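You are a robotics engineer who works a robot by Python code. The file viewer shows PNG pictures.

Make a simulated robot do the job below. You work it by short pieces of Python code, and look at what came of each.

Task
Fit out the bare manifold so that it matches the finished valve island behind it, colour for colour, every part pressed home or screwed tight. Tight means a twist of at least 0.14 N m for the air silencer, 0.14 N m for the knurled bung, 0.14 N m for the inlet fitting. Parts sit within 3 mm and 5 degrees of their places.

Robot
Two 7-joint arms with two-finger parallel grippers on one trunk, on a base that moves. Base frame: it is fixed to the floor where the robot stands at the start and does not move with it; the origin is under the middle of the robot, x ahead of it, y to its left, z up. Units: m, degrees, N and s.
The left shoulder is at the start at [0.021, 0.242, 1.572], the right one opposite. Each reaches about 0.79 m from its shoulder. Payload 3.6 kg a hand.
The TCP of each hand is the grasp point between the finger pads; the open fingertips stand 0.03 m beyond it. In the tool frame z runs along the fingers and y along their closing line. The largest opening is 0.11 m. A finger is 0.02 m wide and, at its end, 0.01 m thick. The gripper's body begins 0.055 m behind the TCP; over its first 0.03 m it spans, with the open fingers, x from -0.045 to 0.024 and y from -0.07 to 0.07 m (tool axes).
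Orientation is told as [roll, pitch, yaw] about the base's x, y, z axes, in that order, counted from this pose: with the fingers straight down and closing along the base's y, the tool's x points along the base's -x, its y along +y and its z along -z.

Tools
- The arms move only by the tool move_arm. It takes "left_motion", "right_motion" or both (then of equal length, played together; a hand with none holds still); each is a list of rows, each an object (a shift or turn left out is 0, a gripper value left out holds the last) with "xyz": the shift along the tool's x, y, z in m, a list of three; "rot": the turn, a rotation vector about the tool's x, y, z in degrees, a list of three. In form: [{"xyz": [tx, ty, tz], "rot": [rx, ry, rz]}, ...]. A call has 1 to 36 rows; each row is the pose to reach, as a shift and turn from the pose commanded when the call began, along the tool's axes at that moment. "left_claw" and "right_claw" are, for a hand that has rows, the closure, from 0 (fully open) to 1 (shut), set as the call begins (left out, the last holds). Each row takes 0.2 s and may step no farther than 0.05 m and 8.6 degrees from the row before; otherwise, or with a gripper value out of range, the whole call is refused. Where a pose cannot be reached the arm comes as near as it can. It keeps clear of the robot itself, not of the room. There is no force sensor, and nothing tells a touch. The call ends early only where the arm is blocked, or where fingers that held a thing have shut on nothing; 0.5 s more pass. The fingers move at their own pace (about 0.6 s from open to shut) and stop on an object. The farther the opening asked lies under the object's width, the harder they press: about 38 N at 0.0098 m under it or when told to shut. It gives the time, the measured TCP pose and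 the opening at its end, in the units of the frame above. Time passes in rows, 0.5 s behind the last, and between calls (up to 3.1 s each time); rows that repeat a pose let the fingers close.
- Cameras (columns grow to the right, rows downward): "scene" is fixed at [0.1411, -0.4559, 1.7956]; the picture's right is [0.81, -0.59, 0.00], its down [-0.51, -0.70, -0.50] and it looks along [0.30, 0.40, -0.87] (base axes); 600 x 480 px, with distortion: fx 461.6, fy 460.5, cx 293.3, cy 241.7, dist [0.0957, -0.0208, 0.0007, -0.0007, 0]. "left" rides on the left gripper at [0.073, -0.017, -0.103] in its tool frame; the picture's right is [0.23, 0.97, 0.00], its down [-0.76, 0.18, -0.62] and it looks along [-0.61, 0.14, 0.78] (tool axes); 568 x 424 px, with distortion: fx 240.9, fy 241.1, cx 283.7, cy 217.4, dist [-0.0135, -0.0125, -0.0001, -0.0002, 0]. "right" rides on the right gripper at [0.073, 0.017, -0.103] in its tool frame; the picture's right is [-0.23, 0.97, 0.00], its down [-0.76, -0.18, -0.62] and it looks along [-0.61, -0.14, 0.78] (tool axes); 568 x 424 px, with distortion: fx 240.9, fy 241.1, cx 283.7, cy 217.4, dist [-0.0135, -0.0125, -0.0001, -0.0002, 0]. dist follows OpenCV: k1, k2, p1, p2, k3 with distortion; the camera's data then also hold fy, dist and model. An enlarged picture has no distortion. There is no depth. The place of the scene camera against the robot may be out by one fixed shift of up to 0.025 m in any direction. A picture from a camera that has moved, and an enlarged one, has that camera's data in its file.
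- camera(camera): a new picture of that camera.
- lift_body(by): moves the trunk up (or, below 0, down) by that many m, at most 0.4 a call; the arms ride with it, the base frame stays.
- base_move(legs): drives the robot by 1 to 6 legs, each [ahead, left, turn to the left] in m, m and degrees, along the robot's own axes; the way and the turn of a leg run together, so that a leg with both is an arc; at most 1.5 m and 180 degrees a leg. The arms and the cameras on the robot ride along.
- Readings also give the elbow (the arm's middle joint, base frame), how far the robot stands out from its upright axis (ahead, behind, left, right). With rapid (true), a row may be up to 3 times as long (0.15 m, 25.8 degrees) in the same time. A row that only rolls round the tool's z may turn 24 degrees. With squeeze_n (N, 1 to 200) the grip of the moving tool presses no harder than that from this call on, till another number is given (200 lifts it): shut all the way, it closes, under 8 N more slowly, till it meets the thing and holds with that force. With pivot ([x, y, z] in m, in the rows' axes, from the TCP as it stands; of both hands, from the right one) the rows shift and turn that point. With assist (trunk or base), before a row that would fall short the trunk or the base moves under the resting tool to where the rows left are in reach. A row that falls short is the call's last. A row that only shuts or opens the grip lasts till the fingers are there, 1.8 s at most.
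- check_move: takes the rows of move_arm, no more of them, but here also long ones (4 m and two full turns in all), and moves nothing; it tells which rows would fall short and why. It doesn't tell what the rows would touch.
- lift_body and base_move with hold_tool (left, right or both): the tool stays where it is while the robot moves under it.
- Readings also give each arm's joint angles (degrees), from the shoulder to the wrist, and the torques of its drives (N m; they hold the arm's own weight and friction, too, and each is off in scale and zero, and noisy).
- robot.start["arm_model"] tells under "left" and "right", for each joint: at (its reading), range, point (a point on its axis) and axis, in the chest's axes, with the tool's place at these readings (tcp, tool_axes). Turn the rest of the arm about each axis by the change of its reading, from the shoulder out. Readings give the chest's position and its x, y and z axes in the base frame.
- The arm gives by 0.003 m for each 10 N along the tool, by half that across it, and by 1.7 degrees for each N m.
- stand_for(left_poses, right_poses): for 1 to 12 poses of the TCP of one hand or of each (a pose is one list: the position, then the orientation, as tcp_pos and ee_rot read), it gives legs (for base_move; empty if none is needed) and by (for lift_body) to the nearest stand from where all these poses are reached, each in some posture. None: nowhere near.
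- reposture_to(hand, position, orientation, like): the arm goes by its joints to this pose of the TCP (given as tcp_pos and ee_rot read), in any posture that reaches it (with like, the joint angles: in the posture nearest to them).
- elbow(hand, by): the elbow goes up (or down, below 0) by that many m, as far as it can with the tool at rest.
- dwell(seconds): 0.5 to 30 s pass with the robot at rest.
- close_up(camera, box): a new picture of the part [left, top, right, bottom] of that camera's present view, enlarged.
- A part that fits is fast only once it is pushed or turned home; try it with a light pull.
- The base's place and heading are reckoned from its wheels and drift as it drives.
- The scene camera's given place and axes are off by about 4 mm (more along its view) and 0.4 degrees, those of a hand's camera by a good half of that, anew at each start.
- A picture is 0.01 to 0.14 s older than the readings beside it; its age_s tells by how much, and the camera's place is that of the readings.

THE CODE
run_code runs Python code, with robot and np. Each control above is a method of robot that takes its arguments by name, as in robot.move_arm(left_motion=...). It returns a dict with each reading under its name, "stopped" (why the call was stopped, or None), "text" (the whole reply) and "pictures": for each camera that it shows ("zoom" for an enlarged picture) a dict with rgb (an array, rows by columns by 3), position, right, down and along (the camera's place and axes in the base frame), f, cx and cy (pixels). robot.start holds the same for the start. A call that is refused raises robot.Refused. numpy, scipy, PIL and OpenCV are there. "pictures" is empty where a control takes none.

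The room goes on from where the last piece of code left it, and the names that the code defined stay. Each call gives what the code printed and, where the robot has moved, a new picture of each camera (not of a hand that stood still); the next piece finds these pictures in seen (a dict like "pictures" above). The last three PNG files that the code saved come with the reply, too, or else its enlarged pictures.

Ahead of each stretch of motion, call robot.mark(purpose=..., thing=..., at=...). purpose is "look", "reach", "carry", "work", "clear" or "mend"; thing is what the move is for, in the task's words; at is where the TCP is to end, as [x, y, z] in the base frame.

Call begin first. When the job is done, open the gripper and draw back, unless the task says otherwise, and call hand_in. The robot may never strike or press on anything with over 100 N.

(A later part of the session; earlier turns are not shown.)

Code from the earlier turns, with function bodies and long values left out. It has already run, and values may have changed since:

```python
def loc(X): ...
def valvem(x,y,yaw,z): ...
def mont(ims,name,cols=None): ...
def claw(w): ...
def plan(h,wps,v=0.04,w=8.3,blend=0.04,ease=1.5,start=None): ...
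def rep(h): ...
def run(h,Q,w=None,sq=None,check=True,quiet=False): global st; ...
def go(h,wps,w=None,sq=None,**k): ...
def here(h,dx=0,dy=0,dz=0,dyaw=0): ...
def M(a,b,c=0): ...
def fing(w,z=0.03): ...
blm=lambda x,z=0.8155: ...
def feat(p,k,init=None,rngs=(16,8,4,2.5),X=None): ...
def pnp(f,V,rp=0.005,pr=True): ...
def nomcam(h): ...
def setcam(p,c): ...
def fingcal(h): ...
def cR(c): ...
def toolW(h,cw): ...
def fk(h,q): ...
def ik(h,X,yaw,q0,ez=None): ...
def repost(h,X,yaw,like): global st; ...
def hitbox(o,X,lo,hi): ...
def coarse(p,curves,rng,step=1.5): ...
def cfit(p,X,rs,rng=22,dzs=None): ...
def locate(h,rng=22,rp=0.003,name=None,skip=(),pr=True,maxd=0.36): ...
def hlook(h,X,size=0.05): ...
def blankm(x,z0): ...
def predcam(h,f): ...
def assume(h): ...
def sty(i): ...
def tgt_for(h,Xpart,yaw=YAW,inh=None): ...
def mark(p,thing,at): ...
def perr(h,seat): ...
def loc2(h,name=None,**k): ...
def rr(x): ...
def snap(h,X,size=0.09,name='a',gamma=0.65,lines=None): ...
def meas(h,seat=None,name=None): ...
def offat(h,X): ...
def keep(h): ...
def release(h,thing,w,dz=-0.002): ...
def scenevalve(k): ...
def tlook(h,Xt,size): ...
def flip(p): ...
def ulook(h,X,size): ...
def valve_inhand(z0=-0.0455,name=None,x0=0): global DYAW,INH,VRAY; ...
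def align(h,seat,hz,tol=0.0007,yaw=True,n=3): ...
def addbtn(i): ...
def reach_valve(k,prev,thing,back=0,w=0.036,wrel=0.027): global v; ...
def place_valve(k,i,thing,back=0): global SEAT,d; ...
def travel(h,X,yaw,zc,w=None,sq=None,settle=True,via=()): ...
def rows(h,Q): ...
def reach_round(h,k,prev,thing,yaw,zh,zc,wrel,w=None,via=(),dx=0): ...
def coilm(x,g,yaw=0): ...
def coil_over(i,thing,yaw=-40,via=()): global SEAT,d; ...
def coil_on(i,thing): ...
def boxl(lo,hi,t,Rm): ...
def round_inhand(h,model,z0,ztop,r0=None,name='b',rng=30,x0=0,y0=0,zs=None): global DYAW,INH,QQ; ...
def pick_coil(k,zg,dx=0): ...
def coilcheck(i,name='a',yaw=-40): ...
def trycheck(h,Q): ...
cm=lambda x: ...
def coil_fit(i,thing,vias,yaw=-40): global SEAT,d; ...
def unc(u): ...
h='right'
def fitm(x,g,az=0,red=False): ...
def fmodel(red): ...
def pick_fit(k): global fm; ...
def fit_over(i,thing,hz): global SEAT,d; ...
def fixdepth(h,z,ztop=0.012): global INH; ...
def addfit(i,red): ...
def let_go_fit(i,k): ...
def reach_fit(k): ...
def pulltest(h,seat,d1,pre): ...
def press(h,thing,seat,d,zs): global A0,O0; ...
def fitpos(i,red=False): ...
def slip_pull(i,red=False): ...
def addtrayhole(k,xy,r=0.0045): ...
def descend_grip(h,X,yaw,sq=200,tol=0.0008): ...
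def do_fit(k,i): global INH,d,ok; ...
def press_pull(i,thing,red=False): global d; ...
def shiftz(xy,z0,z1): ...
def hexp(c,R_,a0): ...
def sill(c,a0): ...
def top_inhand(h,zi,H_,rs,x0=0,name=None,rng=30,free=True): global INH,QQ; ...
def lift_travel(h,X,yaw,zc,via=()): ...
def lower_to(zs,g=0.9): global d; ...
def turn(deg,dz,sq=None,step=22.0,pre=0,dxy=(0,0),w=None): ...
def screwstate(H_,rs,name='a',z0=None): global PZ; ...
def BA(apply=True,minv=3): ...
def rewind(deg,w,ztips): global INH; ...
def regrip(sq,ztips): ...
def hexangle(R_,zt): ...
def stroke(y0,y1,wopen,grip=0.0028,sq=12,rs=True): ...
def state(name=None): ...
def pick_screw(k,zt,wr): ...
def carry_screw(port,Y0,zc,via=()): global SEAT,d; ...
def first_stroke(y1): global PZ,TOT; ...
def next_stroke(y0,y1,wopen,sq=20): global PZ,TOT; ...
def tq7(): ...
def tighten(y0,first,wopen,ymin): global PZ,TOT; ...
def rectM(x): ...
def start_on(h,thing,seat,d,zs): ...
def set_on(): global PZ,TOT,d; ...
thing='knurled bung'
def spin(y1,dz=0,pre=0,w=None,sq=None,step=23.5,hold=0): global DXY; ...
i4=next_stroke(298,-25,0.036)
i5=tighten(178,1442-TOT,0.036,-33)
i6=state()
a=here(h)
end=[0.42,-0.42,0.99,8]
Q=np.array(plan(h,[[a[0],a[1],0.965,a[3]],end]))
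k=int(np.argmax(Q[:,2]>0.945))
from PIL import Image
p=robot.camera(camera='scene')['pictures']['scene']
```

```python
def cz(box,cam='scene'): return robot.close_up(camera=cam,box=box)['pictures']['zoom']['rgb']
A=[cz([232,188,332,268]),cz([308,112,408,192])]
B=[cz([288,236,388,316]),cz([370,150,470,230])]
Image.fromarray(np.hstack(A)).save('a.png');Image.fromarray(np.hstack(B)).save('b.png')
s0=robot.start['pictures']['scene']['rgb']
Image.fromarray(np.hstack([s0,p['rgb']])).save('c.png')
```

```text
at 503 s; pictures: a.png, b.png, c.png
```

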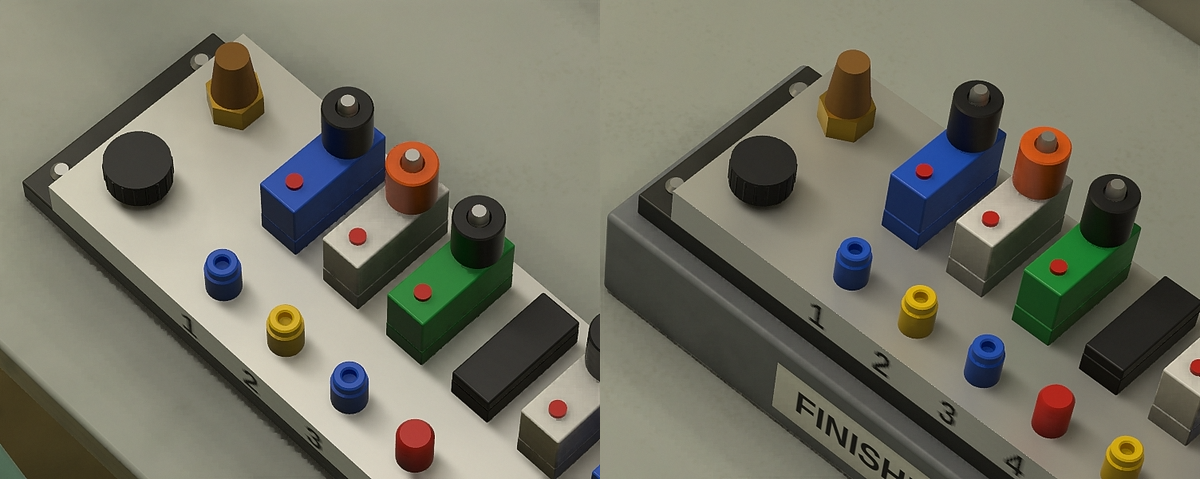

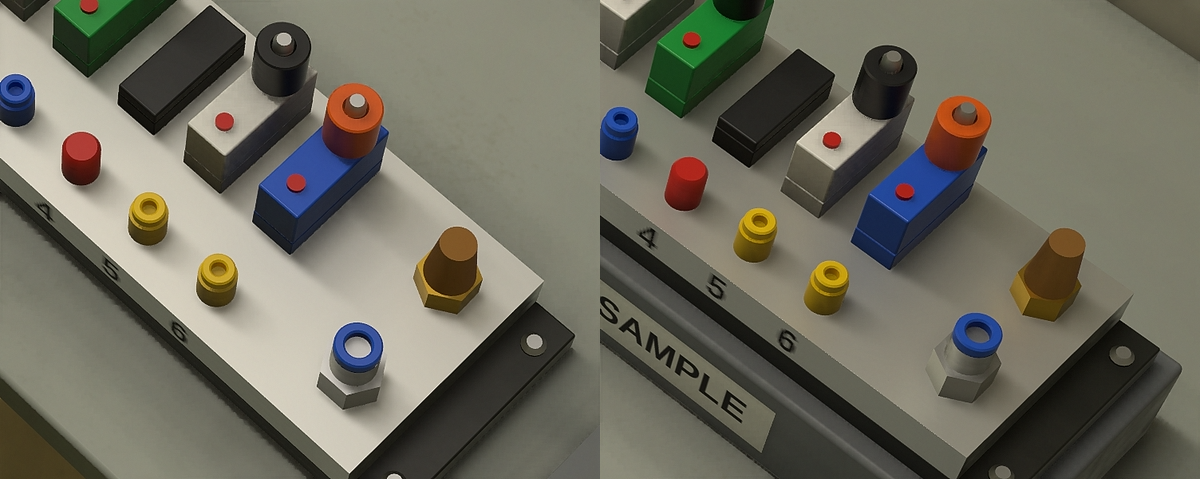

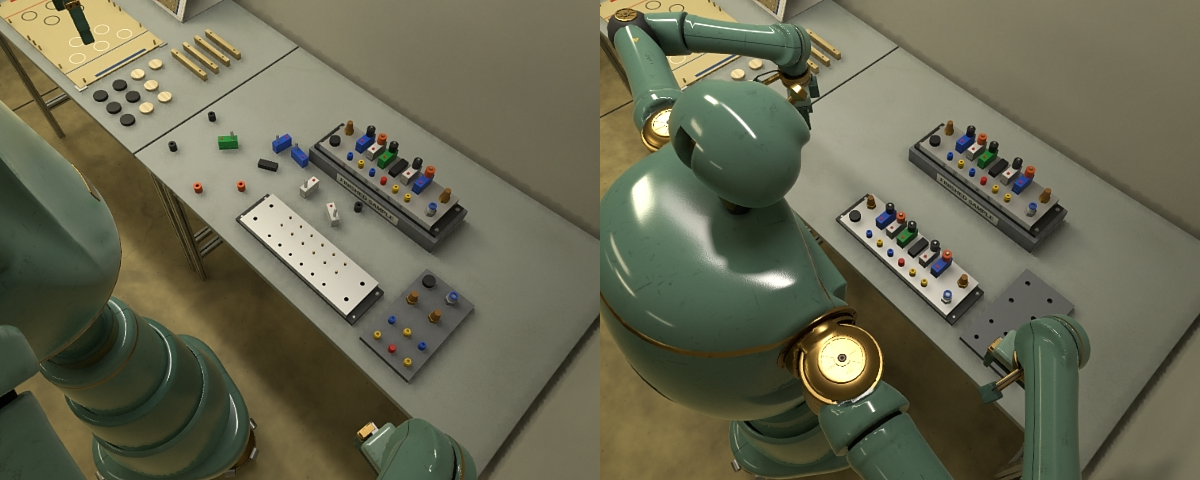

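Request:
hand_in()

```text
Handed in.
```

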